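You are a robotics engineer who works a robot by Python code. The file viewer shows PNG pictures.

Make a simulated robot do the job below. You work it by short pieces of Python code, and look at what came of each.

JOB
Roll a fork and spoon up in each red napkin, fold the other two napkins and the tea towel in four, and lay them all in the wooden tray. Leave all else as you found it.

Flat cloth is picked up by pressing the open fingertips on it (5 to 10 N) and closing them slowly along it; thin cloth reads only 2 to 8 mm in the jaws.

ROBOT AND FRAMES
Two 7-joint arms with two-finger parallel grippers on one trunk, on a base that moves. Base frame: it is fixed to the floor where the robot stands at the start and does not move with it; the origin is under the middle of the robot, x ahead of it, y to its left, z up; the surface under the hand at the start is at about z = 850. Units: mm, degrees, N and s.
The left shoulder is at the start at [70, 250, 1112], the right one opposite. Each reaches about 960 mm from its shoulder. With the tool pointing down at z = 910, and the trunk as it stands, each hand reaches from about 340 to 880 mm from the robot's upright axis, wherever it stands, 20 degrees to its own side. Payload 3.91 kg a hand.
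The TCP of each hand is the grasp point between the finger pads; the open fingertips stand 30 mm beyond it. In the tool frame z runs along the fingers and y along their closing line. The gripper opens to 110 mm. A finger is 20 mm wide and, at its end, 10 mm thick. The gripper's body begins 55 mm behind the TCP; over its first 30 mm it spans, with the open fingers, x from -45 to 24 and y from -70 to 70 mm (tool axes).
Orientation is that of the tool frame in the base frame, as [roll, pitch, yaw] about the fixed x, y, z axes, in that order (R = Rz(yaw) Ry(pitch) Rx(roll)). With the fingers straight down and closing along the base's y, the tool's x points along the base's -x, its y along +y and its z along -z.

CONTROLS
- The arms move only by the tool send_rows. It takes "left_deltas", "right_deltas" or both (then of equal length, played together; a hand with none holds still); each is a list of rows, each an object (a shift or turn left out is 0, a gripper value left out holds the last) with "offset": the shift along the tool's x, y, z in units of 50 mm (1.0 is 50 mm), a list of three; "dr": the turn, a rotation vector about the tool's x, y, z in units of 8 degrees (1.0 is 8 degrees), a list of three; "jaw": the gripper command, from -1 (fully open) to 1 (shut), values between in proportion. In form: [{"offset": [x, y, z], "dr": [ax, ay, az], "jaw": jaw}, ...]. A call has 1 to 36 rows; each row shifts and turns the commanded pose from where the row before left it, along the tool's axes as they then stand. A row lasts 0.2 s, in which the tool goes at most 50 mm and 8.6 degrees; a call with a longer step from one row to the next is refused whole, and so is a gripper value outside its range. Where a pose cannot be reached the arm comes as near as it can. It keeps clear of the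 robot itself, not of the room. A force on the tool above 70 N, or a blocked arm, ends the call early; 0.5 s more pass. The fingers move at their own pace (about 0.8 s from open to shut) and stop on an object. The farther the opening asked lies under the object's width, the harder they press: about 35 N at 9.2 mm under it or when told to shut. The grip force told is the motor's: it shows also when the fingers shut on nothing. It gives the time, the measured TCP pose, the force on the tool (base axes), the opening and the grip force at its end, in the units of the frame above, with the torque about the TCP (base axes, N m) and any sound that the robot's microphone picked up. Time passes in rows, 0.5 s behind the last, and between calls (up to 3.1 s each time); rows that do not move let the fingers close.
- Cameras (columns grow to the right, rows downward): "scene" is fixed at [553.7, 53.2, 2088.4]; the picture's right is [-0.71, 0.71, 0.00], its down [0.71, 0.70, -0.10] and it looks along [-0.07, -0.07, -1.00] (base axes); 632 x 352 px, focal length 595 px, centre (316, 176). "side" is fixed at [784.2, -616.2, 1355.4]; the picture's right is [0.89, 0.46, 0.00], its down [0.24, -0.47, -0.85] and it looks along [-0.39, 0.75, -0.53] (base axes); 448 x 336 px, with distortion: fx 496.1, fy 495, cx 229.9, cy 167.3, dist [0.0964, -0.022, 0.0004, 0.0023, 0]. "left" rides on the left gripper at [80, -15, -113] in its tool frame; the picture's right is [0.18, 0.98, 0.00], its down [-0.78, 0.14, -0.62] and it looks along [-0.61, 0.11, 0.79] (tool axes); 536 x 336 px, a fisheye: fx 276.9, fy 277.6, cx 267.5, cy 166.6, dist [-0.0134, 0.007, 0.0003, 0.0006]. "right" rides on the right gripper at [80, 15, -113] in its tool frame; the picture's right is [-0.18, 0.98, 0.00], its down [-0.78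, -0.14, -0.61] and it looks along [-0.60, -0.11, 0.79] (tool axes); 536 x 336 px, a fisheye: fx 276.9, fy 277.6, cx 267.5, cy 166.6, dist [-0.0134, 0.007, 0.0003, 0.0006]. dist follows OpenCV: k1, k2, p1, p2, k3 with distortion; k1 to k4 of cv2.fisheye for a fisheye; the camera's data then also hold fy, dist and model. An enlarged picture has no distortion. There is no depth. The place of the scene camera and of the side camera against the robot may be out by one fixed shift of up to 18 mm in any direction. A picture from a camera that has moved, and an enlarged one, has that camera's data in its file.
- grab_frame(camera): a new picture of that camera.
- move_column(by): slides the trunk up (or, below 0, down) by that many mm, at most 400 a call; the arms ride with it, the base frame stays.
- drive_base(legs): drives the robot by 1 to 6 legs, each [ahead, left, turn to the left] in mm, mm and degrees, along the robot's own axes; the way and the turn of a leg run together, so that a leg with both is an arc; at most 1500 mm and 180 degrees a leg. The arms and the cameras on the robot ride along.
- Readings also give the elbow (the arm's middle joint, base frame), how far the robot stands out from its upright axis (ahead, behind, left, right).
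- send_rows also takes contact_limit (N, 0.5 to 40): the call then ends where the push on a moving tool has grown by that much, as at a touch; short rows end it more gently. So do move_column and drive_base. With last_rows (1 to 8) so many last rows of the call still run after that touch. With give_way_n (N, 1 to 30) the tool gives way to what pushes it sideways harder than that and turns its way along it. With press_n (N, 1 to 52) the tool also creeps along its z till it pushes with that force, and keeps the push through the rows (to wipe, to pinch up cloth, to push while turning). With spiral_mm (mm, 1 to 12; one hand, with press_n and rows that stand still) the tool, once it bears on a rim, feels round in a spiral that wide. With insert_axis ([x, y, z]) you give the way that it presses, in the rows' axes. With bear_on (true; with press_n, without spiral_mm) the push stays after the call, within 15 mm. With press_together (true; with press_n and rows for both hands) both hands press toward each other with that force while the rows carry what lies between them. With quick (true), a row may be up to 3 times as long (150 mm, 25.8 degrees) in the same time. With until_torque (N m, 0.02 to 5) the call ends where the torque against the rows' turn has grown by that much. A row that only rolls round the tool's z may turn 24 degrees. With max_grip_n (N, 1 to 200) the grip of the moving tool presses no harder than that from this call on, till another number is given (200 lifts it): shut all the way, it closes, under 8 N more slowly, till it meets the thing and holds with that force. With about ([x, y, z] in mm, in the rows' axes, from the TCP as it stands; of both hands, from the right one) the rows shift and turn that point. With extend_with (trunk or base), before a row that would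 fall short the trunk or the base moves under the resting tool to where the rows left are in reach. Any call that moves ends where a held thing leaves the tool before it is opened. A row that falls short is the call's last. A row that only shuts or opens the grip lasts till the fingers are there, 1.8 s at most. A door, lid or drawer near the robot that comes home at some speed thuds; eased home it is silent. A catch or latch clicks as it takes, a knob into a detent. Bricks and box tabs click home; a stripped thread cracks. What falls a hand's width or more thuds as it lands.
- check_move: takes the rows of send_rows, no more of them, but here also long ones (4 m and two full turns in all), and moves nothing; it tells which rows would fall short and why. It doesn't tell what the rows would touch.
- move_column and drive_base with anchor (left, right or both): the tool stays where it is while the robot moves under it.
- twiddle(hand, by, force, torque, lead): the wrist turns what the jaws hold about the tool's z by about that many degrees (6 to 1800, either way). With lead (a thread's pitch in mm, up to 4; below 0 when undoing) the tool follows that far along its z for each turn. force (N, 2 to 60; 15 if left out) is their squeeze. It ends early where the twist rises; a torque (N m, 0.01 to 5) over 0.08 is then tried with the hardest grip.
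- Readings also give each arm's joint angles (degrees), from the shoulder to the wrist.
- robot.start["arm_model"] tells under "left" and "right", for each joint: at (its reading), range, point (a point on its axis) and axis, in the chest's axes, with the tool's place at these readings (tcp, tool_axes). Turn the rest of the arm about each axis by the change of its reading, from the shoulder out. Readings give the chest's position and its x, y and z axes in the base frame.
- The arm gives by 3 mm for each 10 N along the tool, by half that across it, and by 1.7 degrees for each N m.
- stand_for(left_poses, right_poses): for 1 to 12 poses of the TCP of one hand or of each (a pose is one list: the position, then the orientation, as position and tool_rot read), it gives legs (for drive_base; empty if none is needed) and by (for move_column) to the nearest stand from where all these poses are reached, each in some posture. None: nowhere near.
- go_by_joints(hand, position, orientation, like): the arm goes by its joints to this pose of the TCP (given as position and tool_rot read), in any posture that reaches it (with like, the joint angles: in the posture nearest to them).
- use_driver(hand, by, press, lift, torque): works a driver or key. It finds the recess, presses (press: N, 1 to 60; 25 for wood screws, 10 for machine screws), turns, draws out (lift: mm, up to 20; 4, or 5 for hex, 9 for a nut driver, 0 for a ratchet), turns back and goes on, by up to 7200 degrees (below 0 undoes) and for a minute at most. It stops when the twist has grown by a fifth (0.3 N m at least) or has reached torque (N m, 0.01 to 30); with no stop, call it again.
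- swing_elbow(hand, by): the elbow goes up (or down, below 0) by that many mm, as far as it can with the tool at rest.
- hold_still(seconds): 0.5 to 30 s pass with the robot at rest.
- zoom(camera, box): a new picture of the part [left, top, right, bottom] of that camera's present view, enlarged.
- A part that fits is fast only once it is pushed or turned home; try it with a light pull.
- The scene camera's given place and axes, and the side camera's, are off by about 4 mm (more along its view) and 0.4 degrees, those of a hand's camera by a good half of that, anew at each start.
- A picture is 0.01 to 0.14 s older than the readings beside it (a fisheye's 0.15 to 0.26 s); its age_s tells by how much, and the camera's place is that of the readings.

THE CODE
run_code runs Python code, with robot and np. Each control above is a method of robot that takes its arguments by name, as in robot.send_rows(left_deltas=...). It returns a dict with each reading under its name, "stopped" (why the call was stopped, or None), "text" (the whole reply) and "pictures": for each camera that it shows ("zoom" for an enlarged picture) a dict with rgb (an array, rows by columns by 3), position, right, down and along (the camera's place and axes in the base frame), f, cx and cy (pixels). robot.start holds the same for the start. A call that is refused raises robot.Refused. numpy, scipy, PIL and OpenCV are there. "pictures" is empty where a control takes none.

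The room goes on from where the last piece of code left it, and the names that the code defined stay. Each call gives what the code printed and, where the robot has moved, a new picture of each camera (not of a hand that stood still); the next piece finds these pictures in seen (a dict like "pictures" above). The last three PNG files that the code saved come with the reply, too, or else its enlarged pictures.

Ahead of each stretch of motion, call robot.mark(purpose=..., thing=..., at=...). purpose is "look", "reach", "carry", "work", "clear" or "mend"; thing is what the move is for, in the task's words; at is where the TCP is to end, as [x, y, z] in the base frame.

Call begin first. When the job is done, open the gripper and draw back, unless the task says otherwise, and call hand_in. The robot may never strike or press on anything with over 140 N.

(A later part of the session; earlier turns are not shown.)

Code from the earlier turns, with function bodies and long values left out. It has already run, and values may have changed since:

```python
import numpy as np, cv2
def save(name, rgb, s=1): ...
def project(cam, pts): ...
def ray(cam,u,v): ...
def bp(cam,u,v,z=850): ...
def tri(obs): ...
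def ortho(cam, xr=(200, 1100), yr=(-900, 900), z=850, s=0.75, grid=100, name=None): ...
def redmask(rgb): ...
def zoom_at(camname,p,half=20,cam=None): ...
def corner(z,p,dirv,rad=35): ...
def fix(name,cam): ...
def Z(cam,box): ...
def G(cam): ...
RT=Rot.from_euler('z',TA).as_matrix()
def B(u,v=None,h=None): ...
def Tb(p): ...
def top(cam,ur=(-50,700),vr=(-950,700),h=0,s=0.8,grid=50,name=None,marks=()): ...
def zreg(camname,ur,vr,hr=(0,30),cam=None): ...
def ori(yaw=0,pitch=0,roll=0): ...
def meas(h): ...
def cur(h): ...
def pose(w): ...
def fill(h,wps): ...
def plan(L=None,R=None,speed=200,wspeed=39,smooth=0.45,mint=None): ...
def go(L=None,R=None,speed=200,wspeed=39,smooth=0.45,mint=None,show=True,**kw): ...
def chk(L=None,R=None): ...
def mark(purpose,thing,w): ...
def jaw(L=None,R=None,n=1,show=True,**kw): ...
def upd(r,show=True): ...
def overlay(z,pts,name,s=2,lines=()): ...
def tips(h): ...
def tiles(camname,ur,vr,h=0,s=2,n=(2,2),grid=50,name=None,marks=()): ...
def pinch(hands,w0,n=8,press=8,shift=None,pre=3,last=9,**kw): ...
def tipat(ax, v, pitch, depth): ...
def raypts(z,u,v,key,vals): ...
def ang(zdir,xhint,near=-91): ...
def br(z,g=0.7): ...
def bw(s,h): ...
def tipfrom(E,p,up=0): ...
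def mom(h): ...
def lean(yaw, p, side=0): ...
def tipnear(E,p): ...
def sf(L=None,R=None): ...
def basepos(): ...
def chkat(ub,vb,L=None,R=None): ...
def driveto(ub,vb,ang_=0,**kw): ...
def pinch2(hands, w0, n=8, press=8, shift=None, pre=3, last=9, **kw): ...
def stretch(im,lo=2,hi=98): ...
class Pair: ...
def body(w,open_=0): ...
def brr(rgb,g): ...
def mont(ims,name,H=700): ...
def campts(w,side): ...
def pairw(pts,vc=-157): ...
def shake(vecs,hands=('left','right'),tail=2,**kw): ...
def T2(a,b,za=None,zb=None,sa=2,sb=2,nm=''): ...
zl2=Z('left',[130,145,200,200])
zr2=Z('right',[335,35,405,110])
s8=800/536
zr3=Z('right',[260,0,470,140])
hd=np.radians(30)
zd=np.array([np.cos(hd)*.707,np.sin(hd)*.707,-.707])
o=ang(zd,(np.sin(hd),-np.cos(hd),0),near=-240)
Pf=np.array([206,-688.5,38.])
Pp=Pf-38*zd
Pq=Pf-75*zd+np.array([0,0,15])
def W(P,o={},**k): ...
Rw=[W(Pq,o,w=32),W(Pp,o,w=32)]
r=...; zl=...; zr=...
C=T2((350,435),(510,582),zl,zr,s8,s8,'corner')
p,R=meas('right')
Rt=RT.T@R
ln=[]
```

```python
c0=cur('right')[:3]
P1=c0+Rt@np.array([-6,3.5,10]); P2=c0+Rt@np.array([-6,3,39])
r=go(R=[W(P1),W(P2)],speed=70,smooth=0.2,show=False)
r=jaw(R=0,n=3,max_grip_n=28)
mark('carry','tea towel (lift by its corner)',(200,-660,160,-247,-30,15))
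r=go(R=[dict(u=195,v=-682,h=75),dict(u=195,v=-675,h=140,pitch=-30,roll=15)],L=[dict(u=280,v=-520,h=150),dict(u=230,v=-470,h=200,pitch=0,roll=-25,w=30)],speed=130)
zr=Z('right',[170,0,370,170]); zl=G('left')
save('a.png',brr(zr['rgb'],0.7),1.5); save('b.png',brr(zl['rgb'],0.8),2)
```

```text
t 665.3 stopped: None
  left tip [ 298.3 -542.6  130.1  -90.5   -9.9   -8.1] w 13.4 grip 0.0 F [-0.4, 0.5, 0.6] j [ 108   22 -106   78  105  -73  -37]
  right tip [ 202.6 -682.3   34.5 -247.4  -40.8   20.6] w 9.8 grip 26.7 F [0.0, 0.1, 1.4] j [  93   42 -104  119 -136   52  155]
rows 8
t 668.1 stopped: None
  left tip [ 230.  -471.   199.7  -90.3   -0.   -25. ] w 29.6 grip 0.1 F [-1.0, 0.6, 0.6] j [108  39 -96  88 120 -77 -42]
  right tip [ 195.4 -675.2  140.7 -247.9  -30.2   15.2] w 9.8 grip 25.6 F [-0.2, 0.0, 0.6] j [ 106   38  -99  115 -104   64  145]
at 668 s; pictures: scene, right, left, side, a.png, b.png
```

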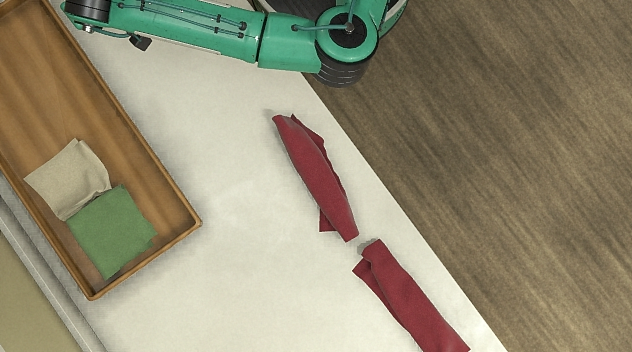

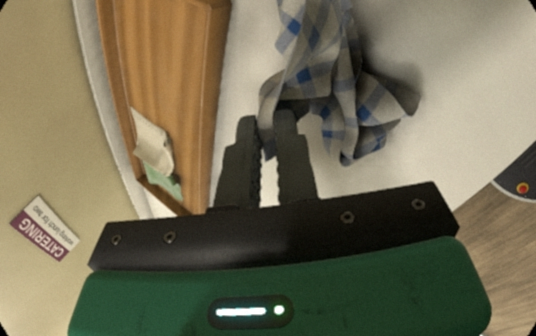

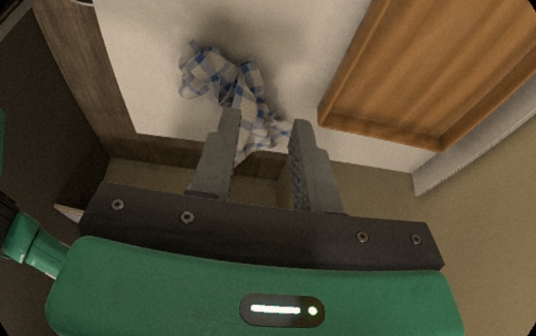

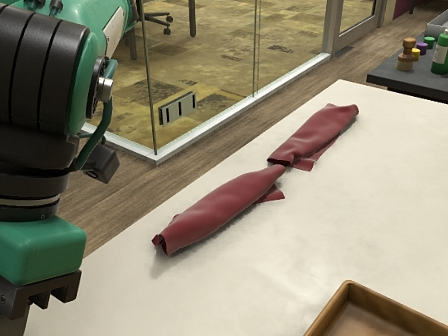

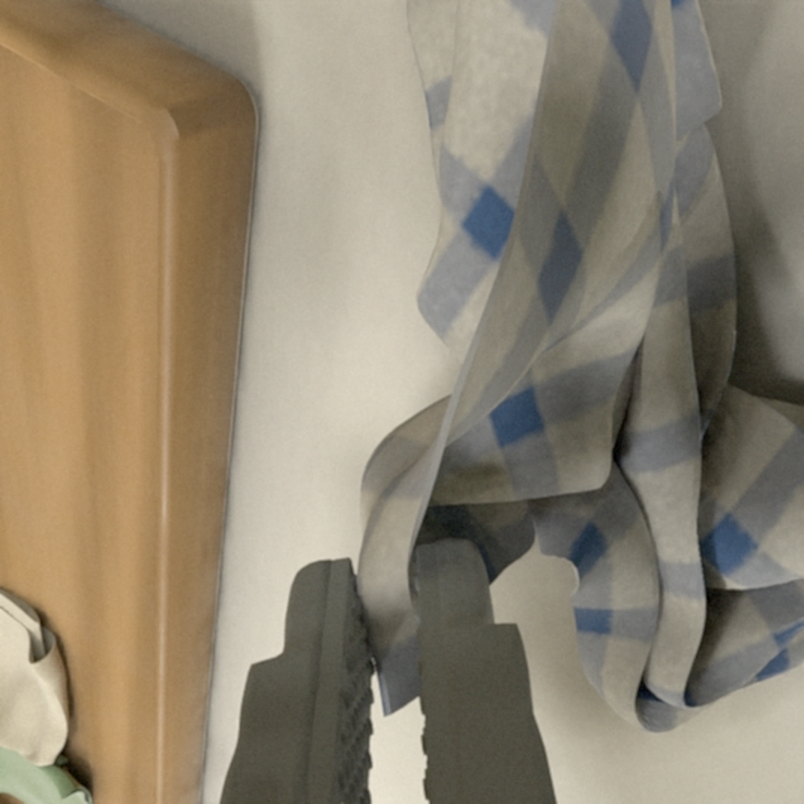

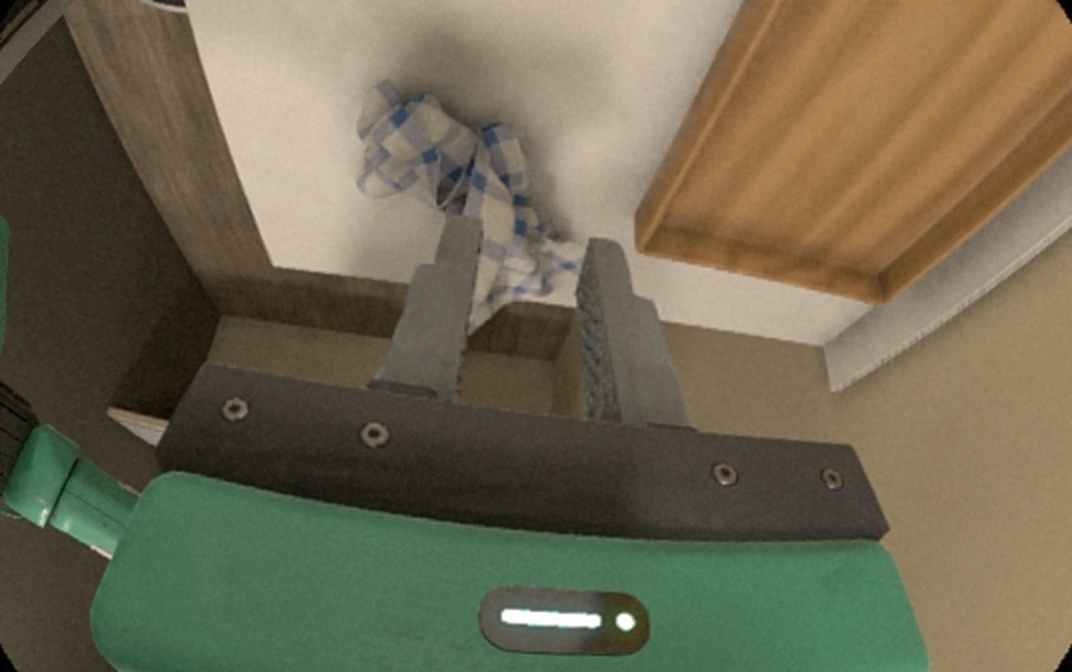

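```python
Rw=[dict(u=190,v=-660,h=300,yaw=-215,pitch=-12,roll=5),dict(u=185,v=-640,h=560,yaw=-180,pitch=0,roll=0)]
Lw=[dict(u=215,v=-420,h=260,roll=-40),dict(u=195,v=-370,h=330,roll=-58,w=35)]
r=chk(L=Lw,R=Rw)
if 'every row' in r['text']:
    mark('carry','tea towel (lift by its corner)',(185,-640,560,-180,0,0))
    r=go(L=Lw,R=Rw,speed=170,max_grip_n=40)
    zr=G('right'); zl=G('left')
    save('a.png',brr(zr['rgb'],0.8),2); save('b.png',brr(zl['rgb'],0.8),2)
```

```text
right hand would fall short: row 2 (row 2: joint 3, 6 at its end (1 is at the shoulder); short by 22.0 mm and 3.0 degrees; the last pose is in reach with the trunk moved by 100.0 mm; with extend_with the robot looks for a place from which the rows are in reach)
at 668 s; pictures: scene, side
```

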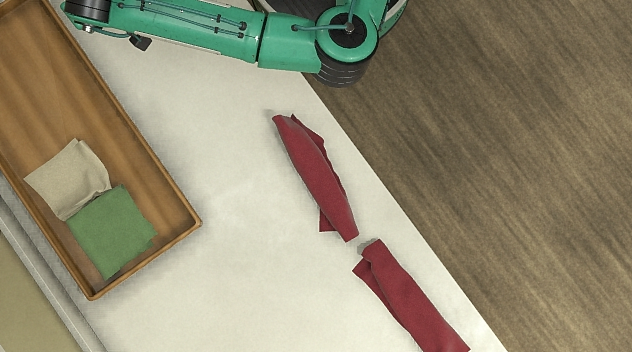

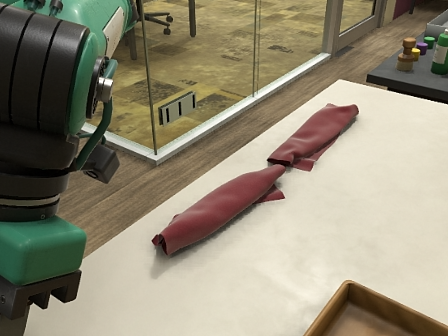

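```python
Rw=[dict(u=190,v=-660,h=300,yaw=-225,pitch=-28,roll=10),dict(u=185,v=-640,h=600,yaw=-180,pitch=-30,roll=5)]
Lw=[dict(u=215,v=-420,h=260,roll=-40),dict(u=195,v=-370,h=340,roll=-58,w=35)]
r=chk(L=Lw,R=Rw)
if 'every row' in r['text']:
    mark('carry','tea towel (lift by its corner)',(185,-640,600,-180,-30,5))
    r=go(L=Lw,R=Rw,speed=170,max_grip_n=40)
    zr=G('right'); zl=G('left')
    save('a.png',brr(zr['rgb'],0.8),2); save('b.png',brr(zl['rgb'],0.8),2)
```

```text
every row is in reach
rows 16
t 672.5 stopped: None
  left tip [ 195.  -368.9  339.6  -90.2   -0.2  -58. ] w 35.6 grip 0.0 F [-1.2, 0.3, 1.3] j [105  58 -81  86 145 -78 -55]
  right tip [ 185.4 -638.6  599.8 -179.7  -29.9    4.9] w 2.0 grip 34.7 F [-0.1, 0.1, -0.1] j [138  10 -82  55 -77 105  48]
at 674 s; pictures: scene, right, left, side, a.png, b.png
```

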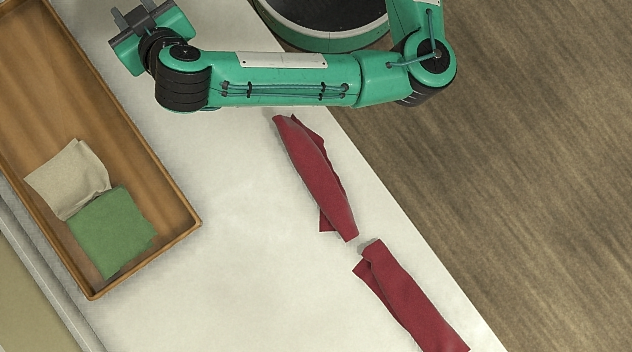

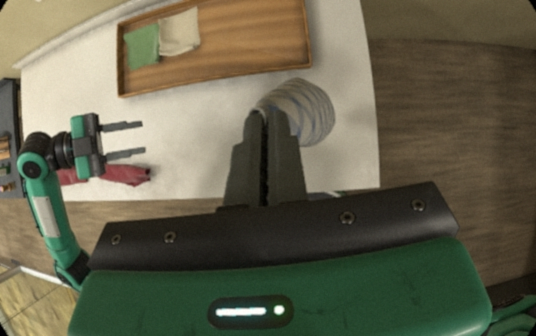

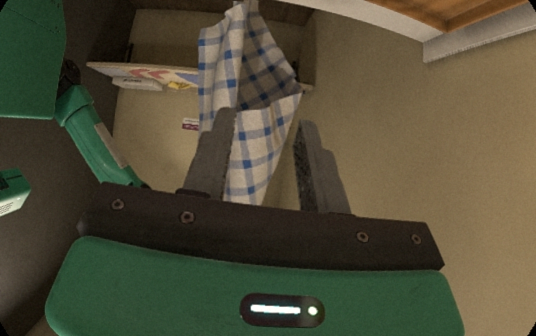

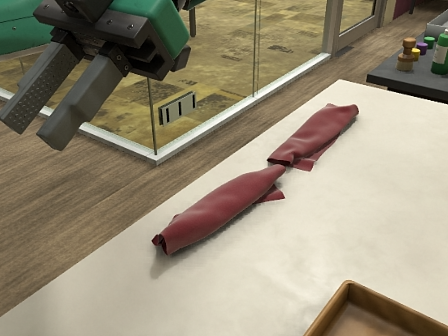

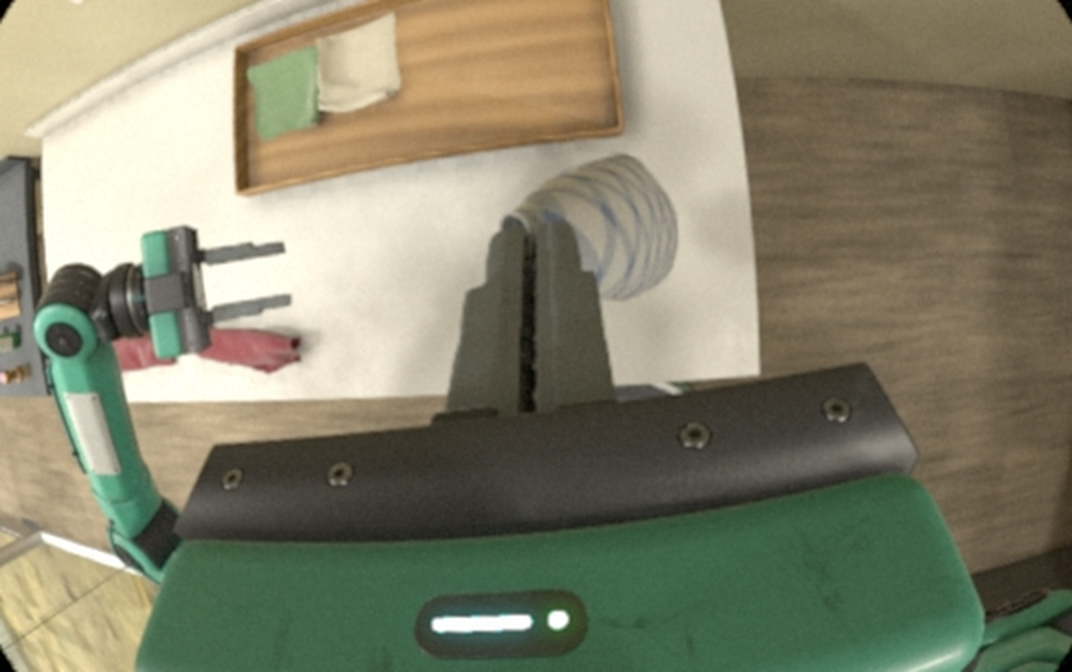

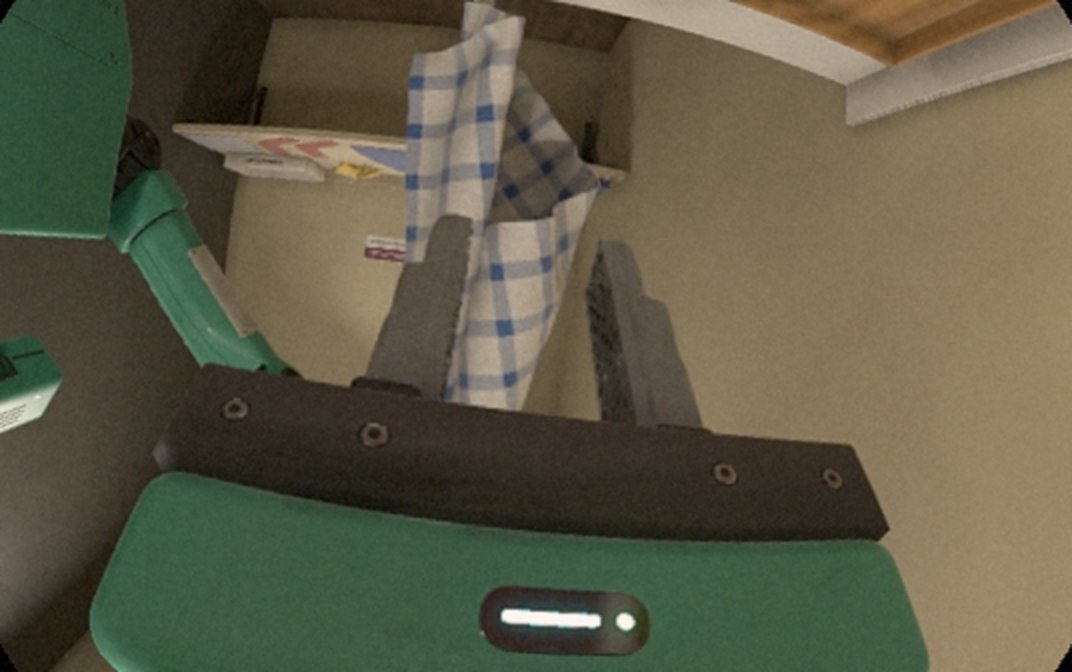

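```python
zl=Z('left',[150,0,350,205]); zr=Z('right',[220,60,360,170])
save('a.png',brr(zl['rgb'],0.65),2); save('b.png',brr(zr['rgb'],0.8),1.5)
```

```text
at 678 s; pictures: a.png, b.png
```

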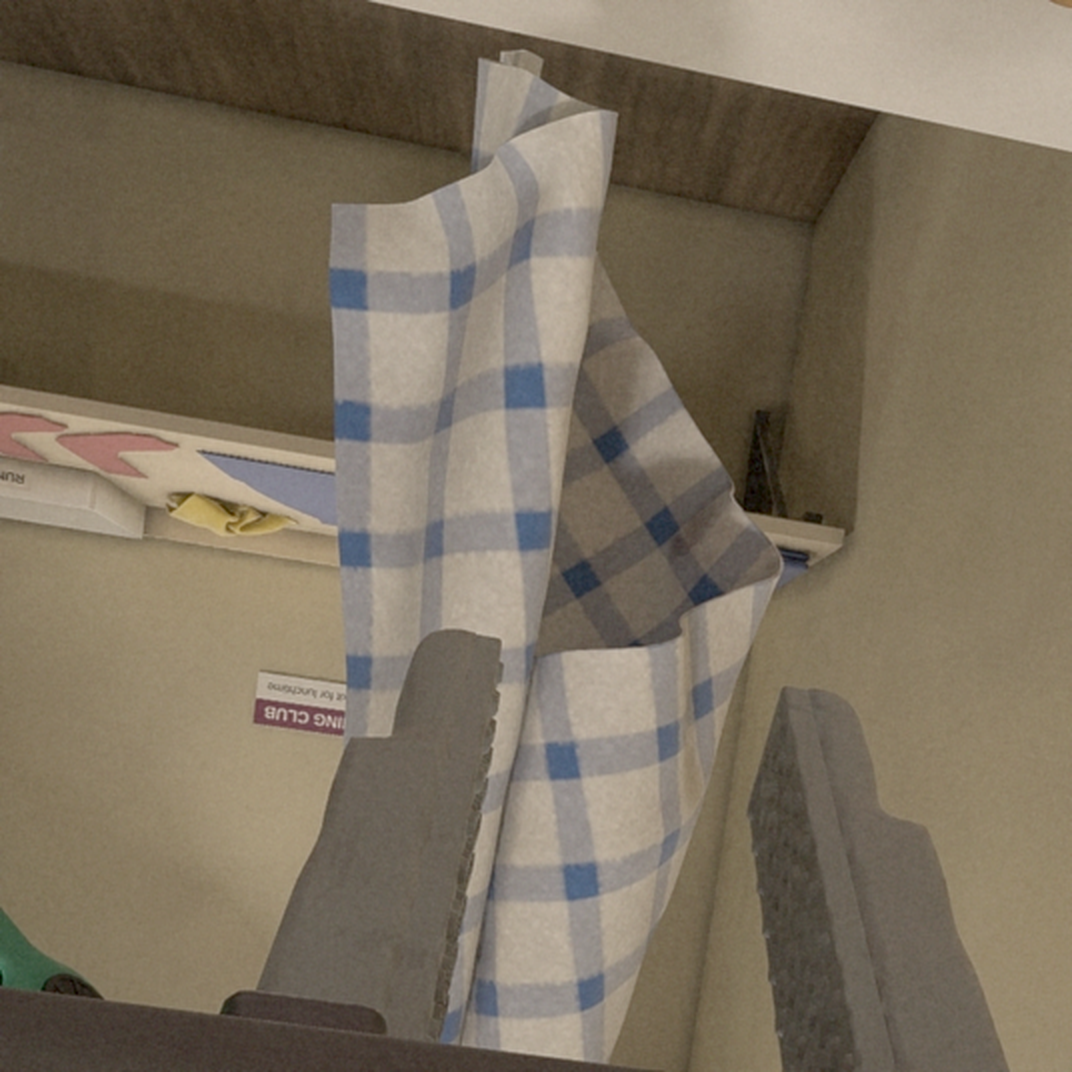

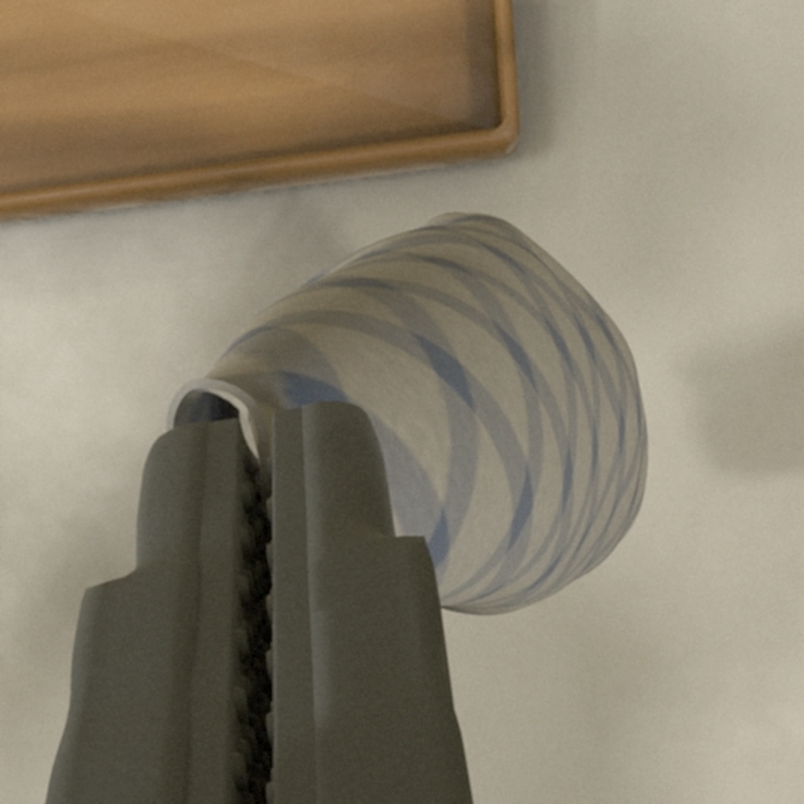

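```python
g=cur('right')[:3]
for v in(-600,-620,-640,-660):
    P=[raypts(zl,x/2,y/2,'v',[v])[0] for x,y in[(332,205),(348,288),(352,420),(356,548),(359,670)]]
    print(v,'C2',P[0].round(0),'dist',np.linalg.norm(P[0]-g).round(0),'steps',np.linalg.norm(np.diff(P,axis=0),axis=1).round(1))
    P=[raypts(zl,x/2,y/2,'v',[v])[0] for x,y in[(540,657),(563,762),(580,882),(592,992)]]
    print('   short',P[0].round(0),np.linalg.norm(P[0]-g).round(0),np.linalg.norm(np.diff(P,axis=0),axis=1).round(1), 'bottom',raypts(zl,500/2,52/2,'v',[v])[0].round(0))
```

```text
-600 C2 [ 101. -600.  190.] dist 420.0 steps [24.3 39.1 38.9 37.9]
   short [ 182. -600.  315.] 287.0 [34.4 39.8 37.2] bottom [ 145. -600.  137.]
-620 C2 [  96. -620.  182.] dist 427.0 steps [25.6 41.1 40.8 39.8]
   short [ 182. -620.  313.] 287.0 [36.2 41.8 39.1] bottom [ 143. -620.  126.]
-640 C2 [  92. -640.  174.] dist 436.0 steps [26.8 43.1 42.8 41.7]
   short [ 182. -640.  312.] 288.0 [37.9 43.8 40.9] bottom [ 141. -640.  116.]
-660 C2 [  88. -660.  166.] dist 445.0 steps [28.  45.1 44.8 43.6]
   short [ 182. -660.  310.] 290.0 [39.7 45.8 42.8] bottom [ 139. -660.  105.]
at 678 s; pictures: none, as the robot has not moved
```

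```python
Rw=[dict(u=215,v=-640,h=610,yaw=-250,pitch=-25,roll=20)]
Lw=[dict(u=170,v=-425,h=245,**lean(-72,-66),w=40)]
r=chk(L=Lw,R=Rw)
if 'every row' in r['text']:
    mark('reach','tea towel (second corner)',(212,-560,205,-60,-40,-55))
    r=go(L=Lw,R=Rw,speed=120,wspeed=30)
    zr=Z('right',[180,20,380,200]); zl=Z('left',[150,0,370,205])
    save('a.png',brr(zl['rgb'],0.65),2); save('b.png',brr(zr['rgb'],0.8),1.5)
```

```text
every row is in reach
rows 15
t 681.4 stopped: None
  left tip [ 169.5 -425.8  245.9  -51.4  -34.7  -60.5] w 38.6 grip 0.0 F [-1.4, 0.6, 2.5] j [ 98  68 -87 112 135 -41 -42]
  right tip [ 215.  -640.4  610.4 -250.1  -25.1   20.1] w 2.0 grip 35.4 F [-0.2, -0.2, 0.7] j [136  11 -82  46 -66  99 112]
at 683 s; pictures: scene, right, left, side, a.png, b.png
```

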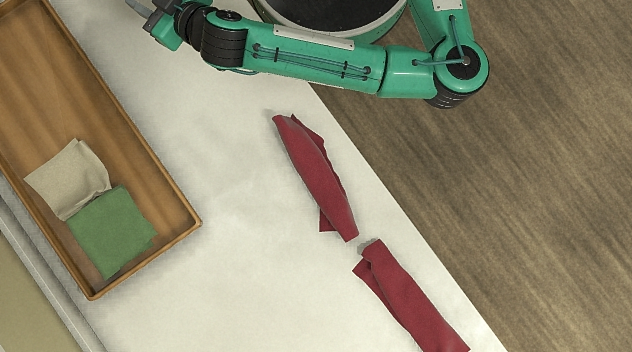

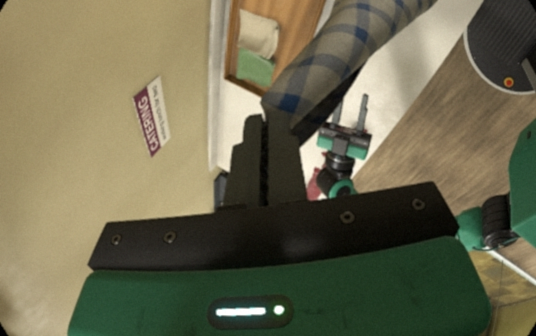

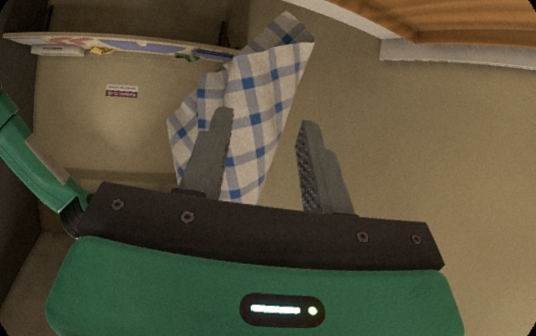

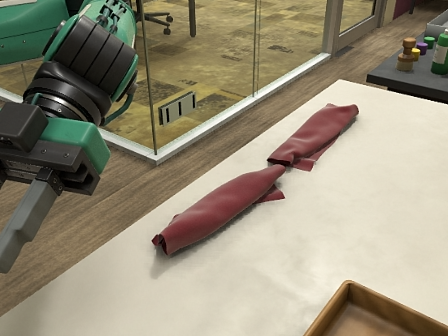

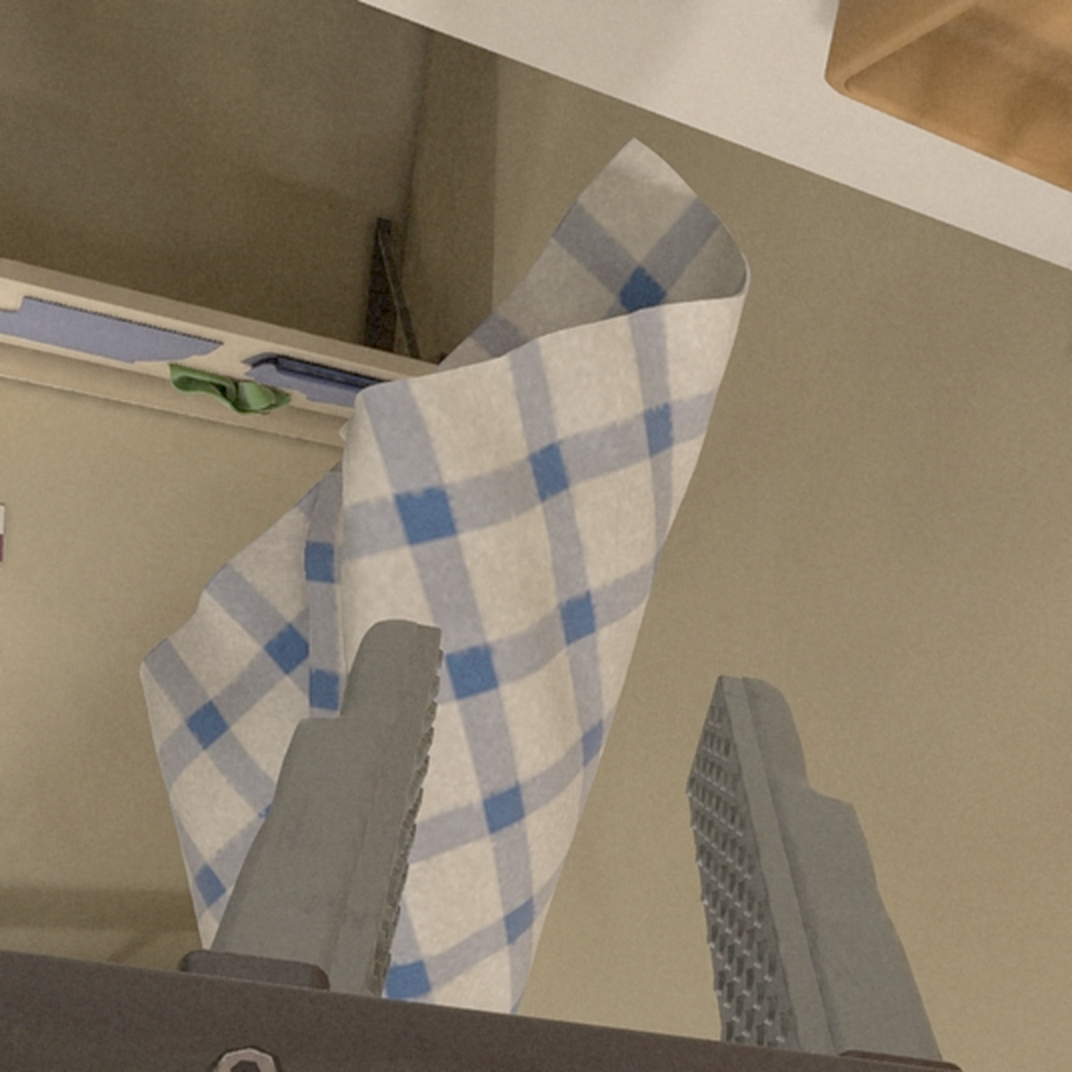

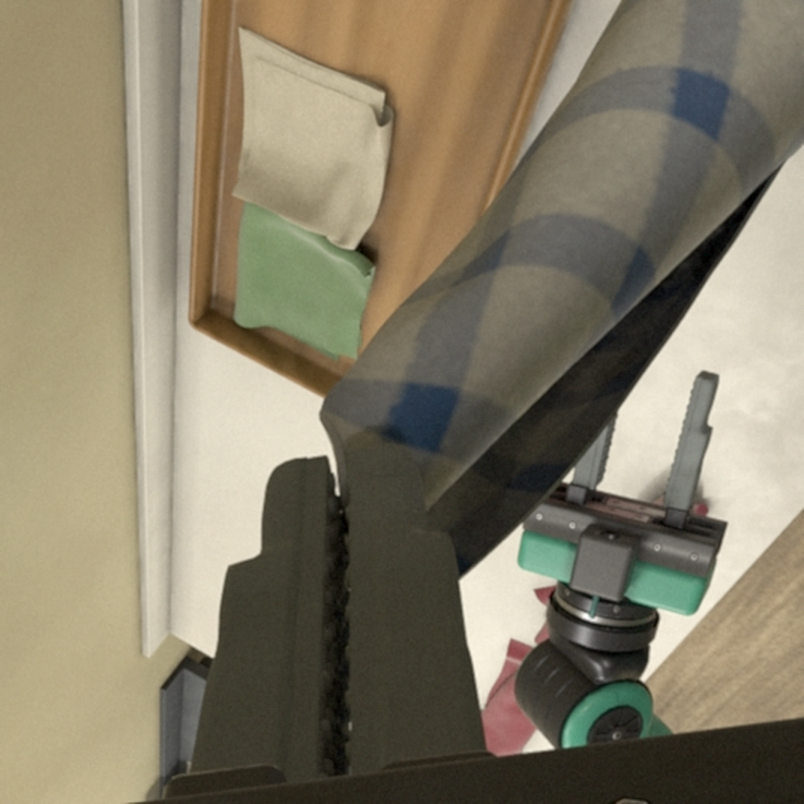

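```python
zl=Z('left',[150,0,370,205]); zl2=Z('left',[160,30,270,150])
save('a.png',brr(zl['rgb'],0.65),1.5); save('b.png',brr(zl2['rgb'],0.65),1.5)
g=cur('right')[:3]
for v in(-580,-600,-620,-640,-660):
    P=[raypts(zl,x/2,y/2,'v',[v])[0] for x,y in[(318,562),(322,690)]]
    Q=[raypts(zl,x/2,y/2,'v',[v])[0] for x,y in[(425,513),(472,670),(503,808),(549,472)]]
    print(v,P[0].round(0),np.linalg.norm(P[0]-P[1]).round(1),np.linalg.norm(P[0]-g).round(0),'|',Q[0].round(0),np.linalg.norm(np.diff(Q[:3],axis=0),axis=1).round(1),np.linalg.norm(Q[0]-Q[3]).round(1))
```

```text
-580 [ 156. -580.  234.] 33.8 386.0 | [ 183. -580.  216.] [44.5 42.5] 37.6
-600 [ 159. -600.  234.] 36.0 383.0 | [ 188. -600.  216.] [47.4 45.3] 40.0
-620 [ 162. -620.  234.] 38.2 380.0 | [ 193. -620.  215.] [50.3 48.1] 42.5
-640 [ 166. -640.  234.] 40.5 379.0 | [ 198. -640.  214.] [53.2 50.8] 45.0
-660 [ 169. -660.  235.] 42.7 379.0 | [ 203. -660.  213.] [56.2 53.6] 47.4
at 685 s; pictures: a.png, b.png
```

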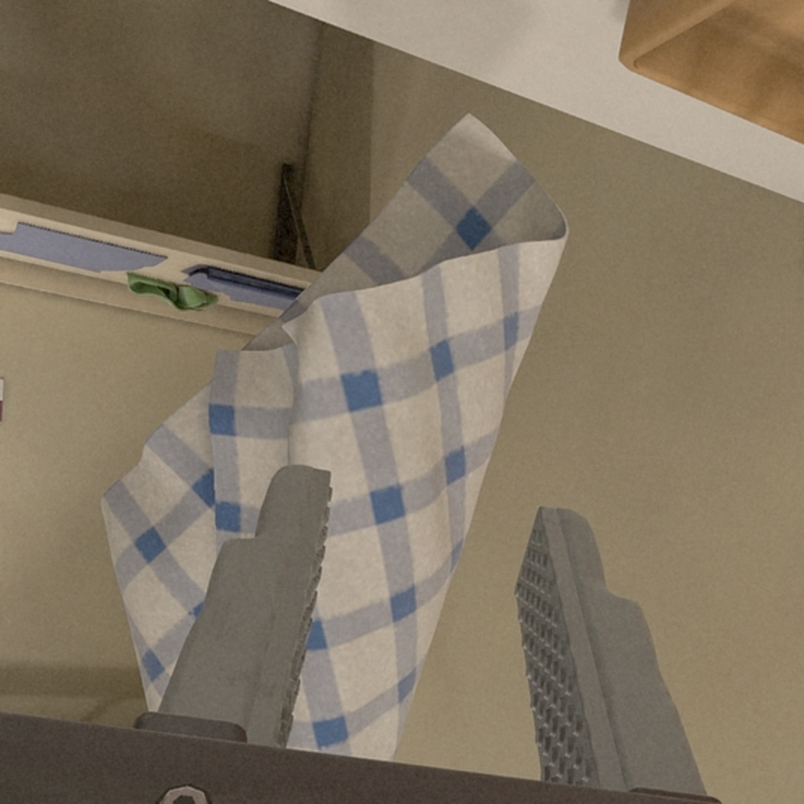

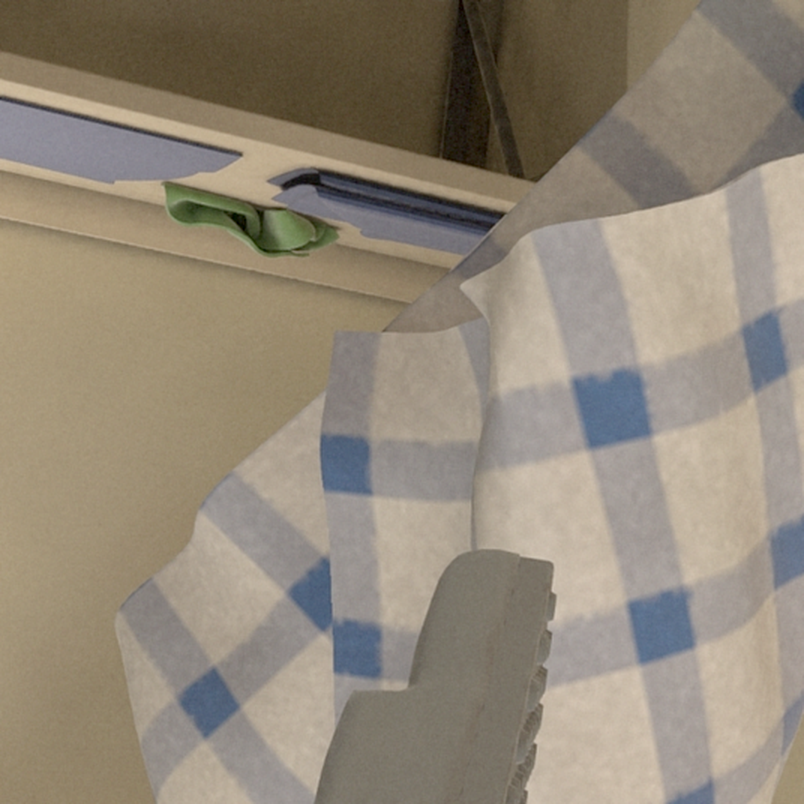

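```python
zl2=Z('left',[160,30,270,150]); zr=Z('right',[330,0,536,130])
mont([brr(zl2['rgb'],0.65),brr(zr['rgb'],0.6)],'a.png',804)
```

```text
[(804, 1.5), (804, 1.5)]
at 685 s; pictures: a.png
```

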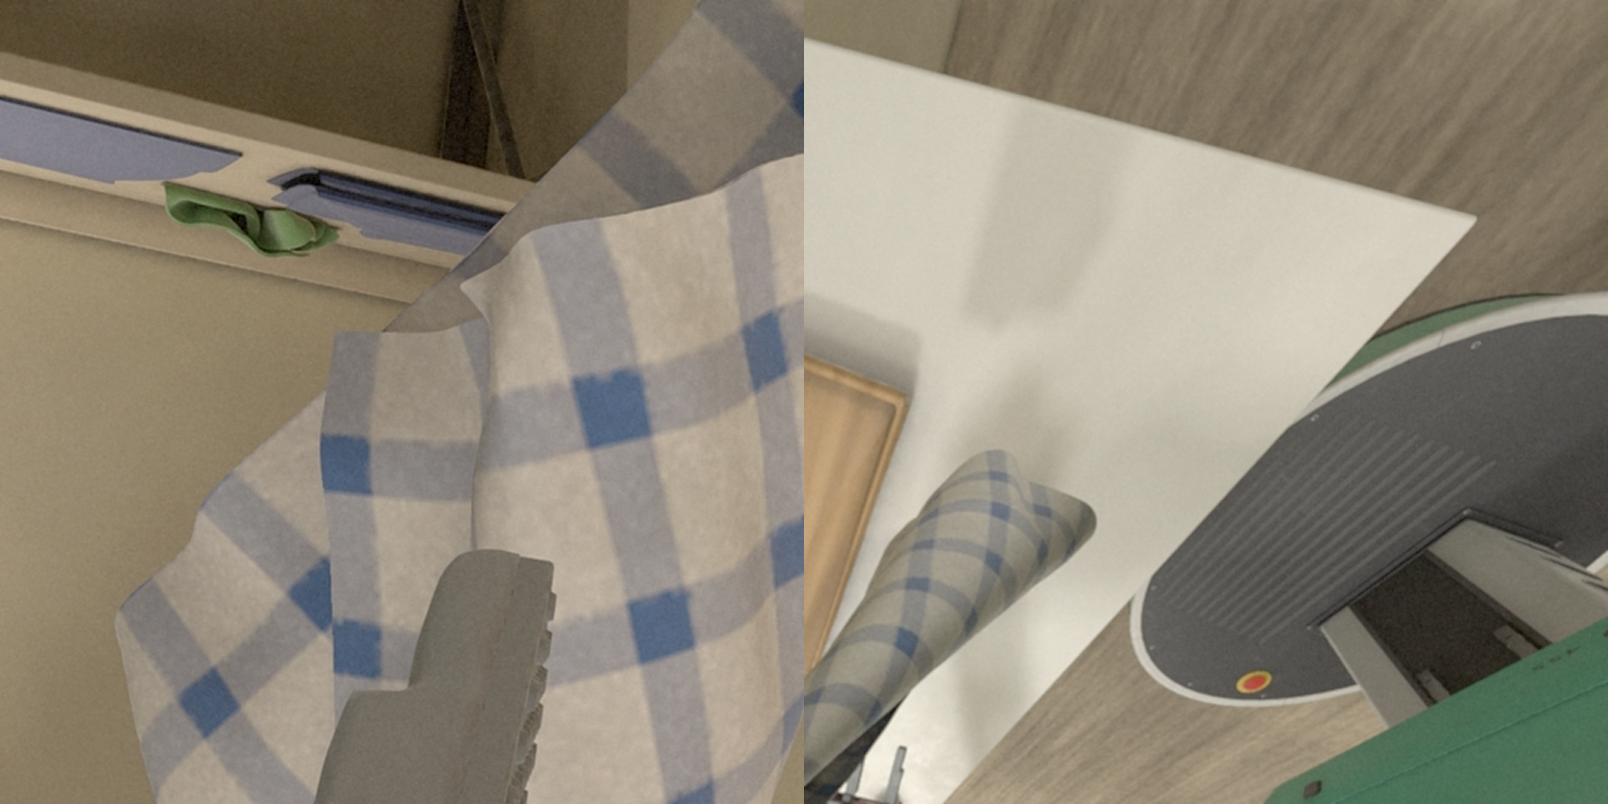

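```python
for v in(-590,-600,-610,-620,-630,-640):
    P=[raypts(zl2,x/1.5,y/1.5,'v',[v])[0] for x,y in[(336,332),(345,463),(355,648),(470,325)]]
    print(v,P[0].round(0),'steps',np.linalg.norm(P[0]-P[1]).round(1),np.linalg.norm(P[1]-P[2]).round(1),'across',np.linalg.norm(P[0]-P[3]).round(1),'dist',np.linalg.norm(P[0]-g).round(0))
for v in(-540,-550,-560,-570):
    Q=[raypts(zl2,x/1.5,y/1.5,'v',[v])[0] for x,y in[(612,408),(660,625),(765,347),(462,287),(520,238)]]
    print(v,Q[0].round(0),np.linalg.norm(Q[0]-Q[1]).round(1),np.linalg.norm(Q[0]-Q[2]).round(1),Q[3].round(0),Q[4].round(0))
for v in(-640,-660,-680,-700):
    Q=[raypts(zl2,x/1.5,y/1.5,'v',[v])[0] for x,y in[(207,703),(322,592),(118,610)]]
    print(v,Q[0].round(0),np.linalg.norm(Q[0]-Q[1]).round(1),Q[2].round(0))
print(raypts(zr,(1096-804)/1.5,520/1.5,'h',[320,280,240]).round(0), raypts(zr,(995-804)/1.5,450/1.5,'h',[240,200,160]).round(0))
```

```text
-590 [ 147. -590.  211.] steps 23.4 35.0 across 25.2 dist 408.0
-600 [ 149. -600.  210.] steps 24.1 36.1 across 26.0 dist 407.0
-610 [ 150. -610.  210.] steps 24.9 37.2 across 26.8 dist 407.0
-620 [ 151. -620.  209.] steps 25.6 38.3 across 27.6 dist 407.0
-630 [ 153. -630.  208.] steps 26.4 39.4 across 28.4 dist 407.0
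-640 [ 154. -640.  208.] steps 27.1 40.5 across 29.2 dist 407.0
-540 [ 187. -540.  218.] 37.5 29.5 [ 159. -540.  204.] [ 168. -540.  195.]
-550 [ 190. -550.  217.] 38.9 30.6 [ 161. -550.  203.] [ 170. -550.  193.]
-560 [ 193. -560.  216.] 40.3 31.8 [ 163. -560.  202.] [ 172. -560.  192.]
-570 [ 196. -570.  216.] 41.7 32.9 [ 165. -570.  201.] [ 175. -570.  190.]
-640 [ 134. -640.  291.] 35.4 [ 115. -640.  273.]
-660 [ 136. -660.  294.] 37.3 [ 115. -660.  275.]
-680 [ 137. -680.  297.] 39.3 [ 116. -680.  277.]
-700 [ 139. -700.  300.] 41.2 [ 116. -700.  279.]
[[ 126. -697.  320.]
 [ 121. -691.  280.]
 [ 115. -684.  240.]] [[ 208. -699.  240.]
 [ 211. -694.  200.]
 [ 213. -688.  160.]]
at 685 s; pictures: none, as the robot has not moved
```

```python
zlA=zl2
Lw=[dict(u=108,v=-500,h=245,**lean(-42,-66),w=40),dict(u=100,v=-598,h=240,**lean(-14,-66),w=40)]
r=chk(L=Lw+[dict(u=170,v=-612,h=222)])
if 'every row' in r['text']:
    mark('reach','tea towel (second corner)',(170,-612,222,-6,-65,-13))
    r=go(L=Lw,speed=150)
    zl=Z('left',[170,0,370,190])
    save('a.png',brr(zl['rgb'],0.6),2)
```

```text
every row is in reach
rows 12
t 687.8 stopped: None
  left tip [  99.6 -597.7  239.5   -5.9  -65.3  -12.9] w 38.6 grip 0.1 F [-1.4, -0.6, 2.9] j [112  25 -95 137  41 -90 102]
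  right tip [ 214.8 -641.1  610.2 -249.9  -25.1   20.1] w 2.0 grip 35.0 F [-0.1, -0.4, 0.7] j [136  11 -82  45 -66 100 112]
at 688 s; pictures: scene, left, side, a.png
```

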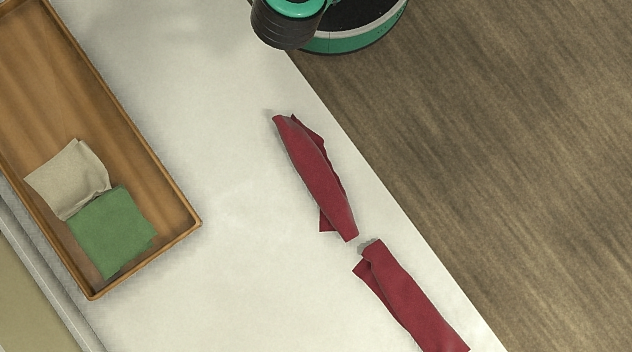

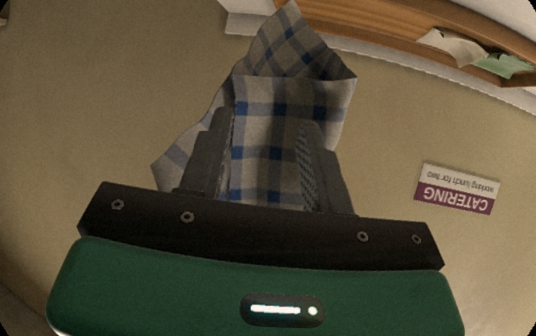

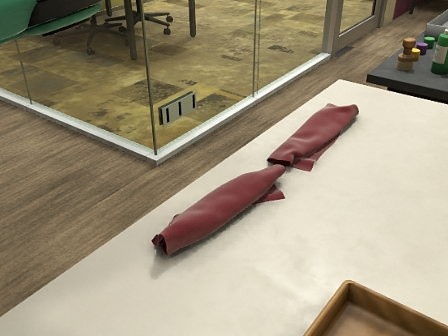

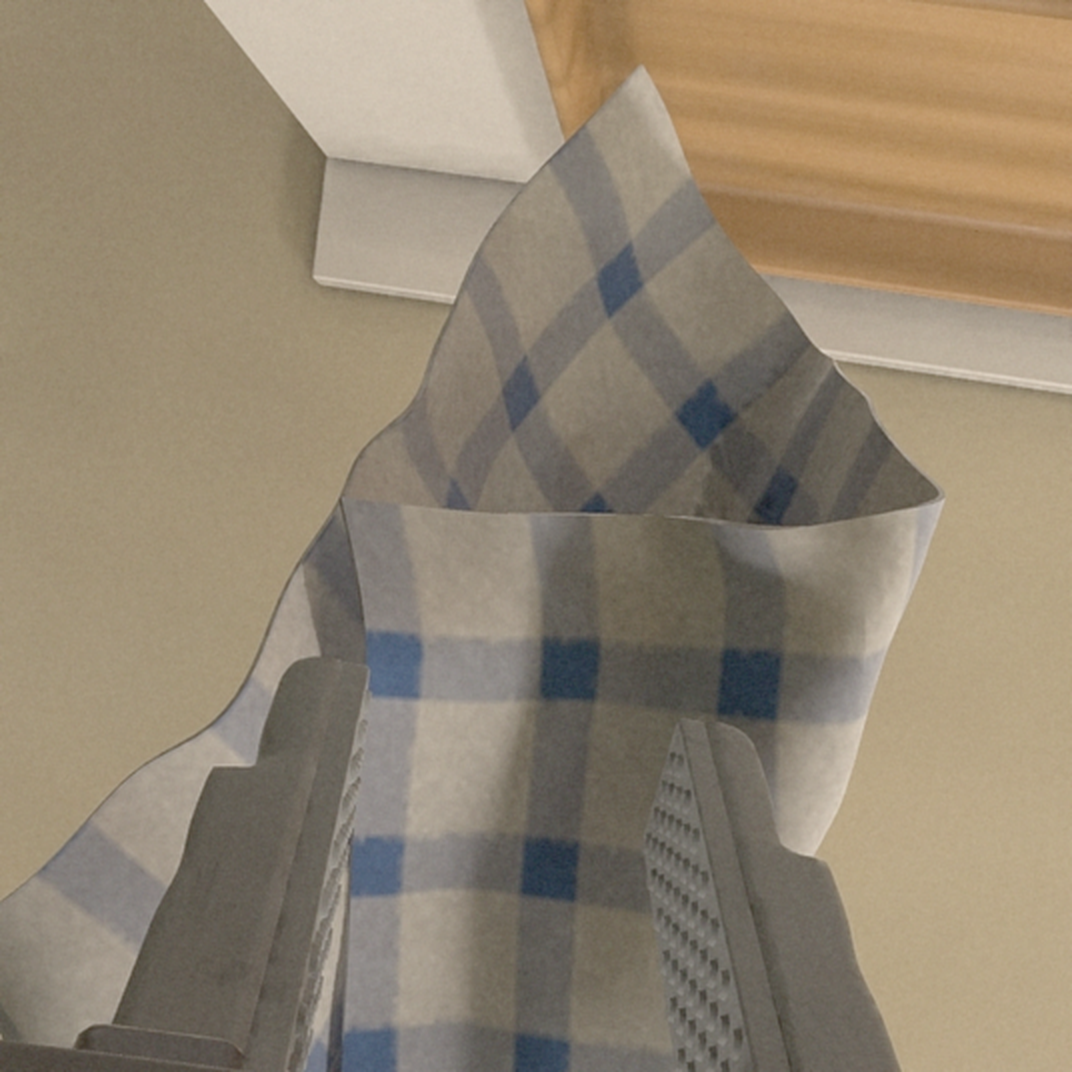

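```python
C2=T2((336,332),(342,498),zlA,zl,1.5,2,'C2')
T2((345,463),(392,665),zlA,zl,1.5,2,'sq e1 1'); T2((355,648),(377,867),zlA,zl,1.5,2,'sq e1 2')
T2((378,333),(400,503),zlA,zl,1.5,2,'stripe0 end'); T2((460,327),(532,515),zlA,zl,1.5,2,'stripe1 start')
T2((462,287),(850,520),zlA,zl,1.5,2,'bend?');T2((462,287),(700,518),zlA,zl,1.5,2,'bend?')
T2((520,238),(942,495),zlA,zl,1.5,2,'front fold')
print(np.linalg.norm(C2-cur('right')[:3]))
for x,y in[(400,503),(565,515),(750,525),(850,520),(942,495)]: print((x,y),raypts(zl,x/2,y/2,'u',[150,165,180]).round(0).tolist())
```

```text
C2 (336, 332) (342, 498) [ 154.5 -645.3  207.6] 0.1
sq e1 1 (345, 463) (392, 665) [ 157.5 -633.2  234.5] 0.0
sq e1 2 (355, 648) (377, 867) [ 163.7 -632.4  273.4] 0.3
stripe0 end (378, 333) (400, 503) [ 162.1 -637.1  206.4] 0.1
stripe1 start (460, 327) (532, 515) [ 175.  -615.3  203.7] 0.0
bend? (462, 287) (850, 520) [ 162.9 -558.8  199.7] 2.1
bend? (462, 287) (700, 518) [ 168.2 -584.   199.8] 0.6
front fold (520, 238) (942, 495) [ 168.3 -544.2  192.3] 1.6
407.12404159716505
(400, 503) [[150.0, -634.0, 207.0], [165.0, -638.0, 206.0], [180.0, -642.0, 205.0]]
(565, 515) [[150.0, -605.0, 205.0], [165.0, -608.0, 204.0], [180.0, -610.0, 202.0]]
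(750, 525) [[150.0, -575.0, 202.0], [165.0, -575.0, 201.0], [180.0, -575.0, 199.0]]
(850, 520) [[150.0, -559.0, 199.0], [165.0, -559.0, 197.0], [180.0, -558.0, 196.0]]
(942, 495) [[150.0, -546.0, 193.0], [165.0, -544.0, 191.0], [180.0, -543.0, 189.0]]
at 688 s; pictures: none, as the robot has not moved
```

```python
o=lean(16,-78); zd=(RT.T@ori(**o))[:,2]; Pf=np.array([173,-630,216.])
Lw=[W(Pf-48*zd+np.array([0,-2,0]),o,w=38),W(Pf+np.array([0,-1,0]),o)]
r=chk(L=Lw)
if 'every row' in r['text']:
    r=go(L=Lw,speed=[110,70],smooth=0.3)
    zl=Z('left',[190,30,350,190]); save('a.png',brr(zl['rgb'],0.6),1.5)
```

```text
every row is in reach
rows 10
t 691.5 stopped: None
  left tip [ 173.4 -629.8  216.2    3.3  -77.3   15.9] w 38.6 grip 0.1 F [-1.0, -2.7, 2.7] j [ 124   -3 -118  114   52 -102  132]
  right tip [ 215.  -642.5  610.2 -250.   -25.1   20.1] w 2.0 grip 35.4 F [-0.2, -0.2, 0.7] j [136  11 -82  45 -66 100 111]
at 691 s; pictures: scene, left, side, a.png
```

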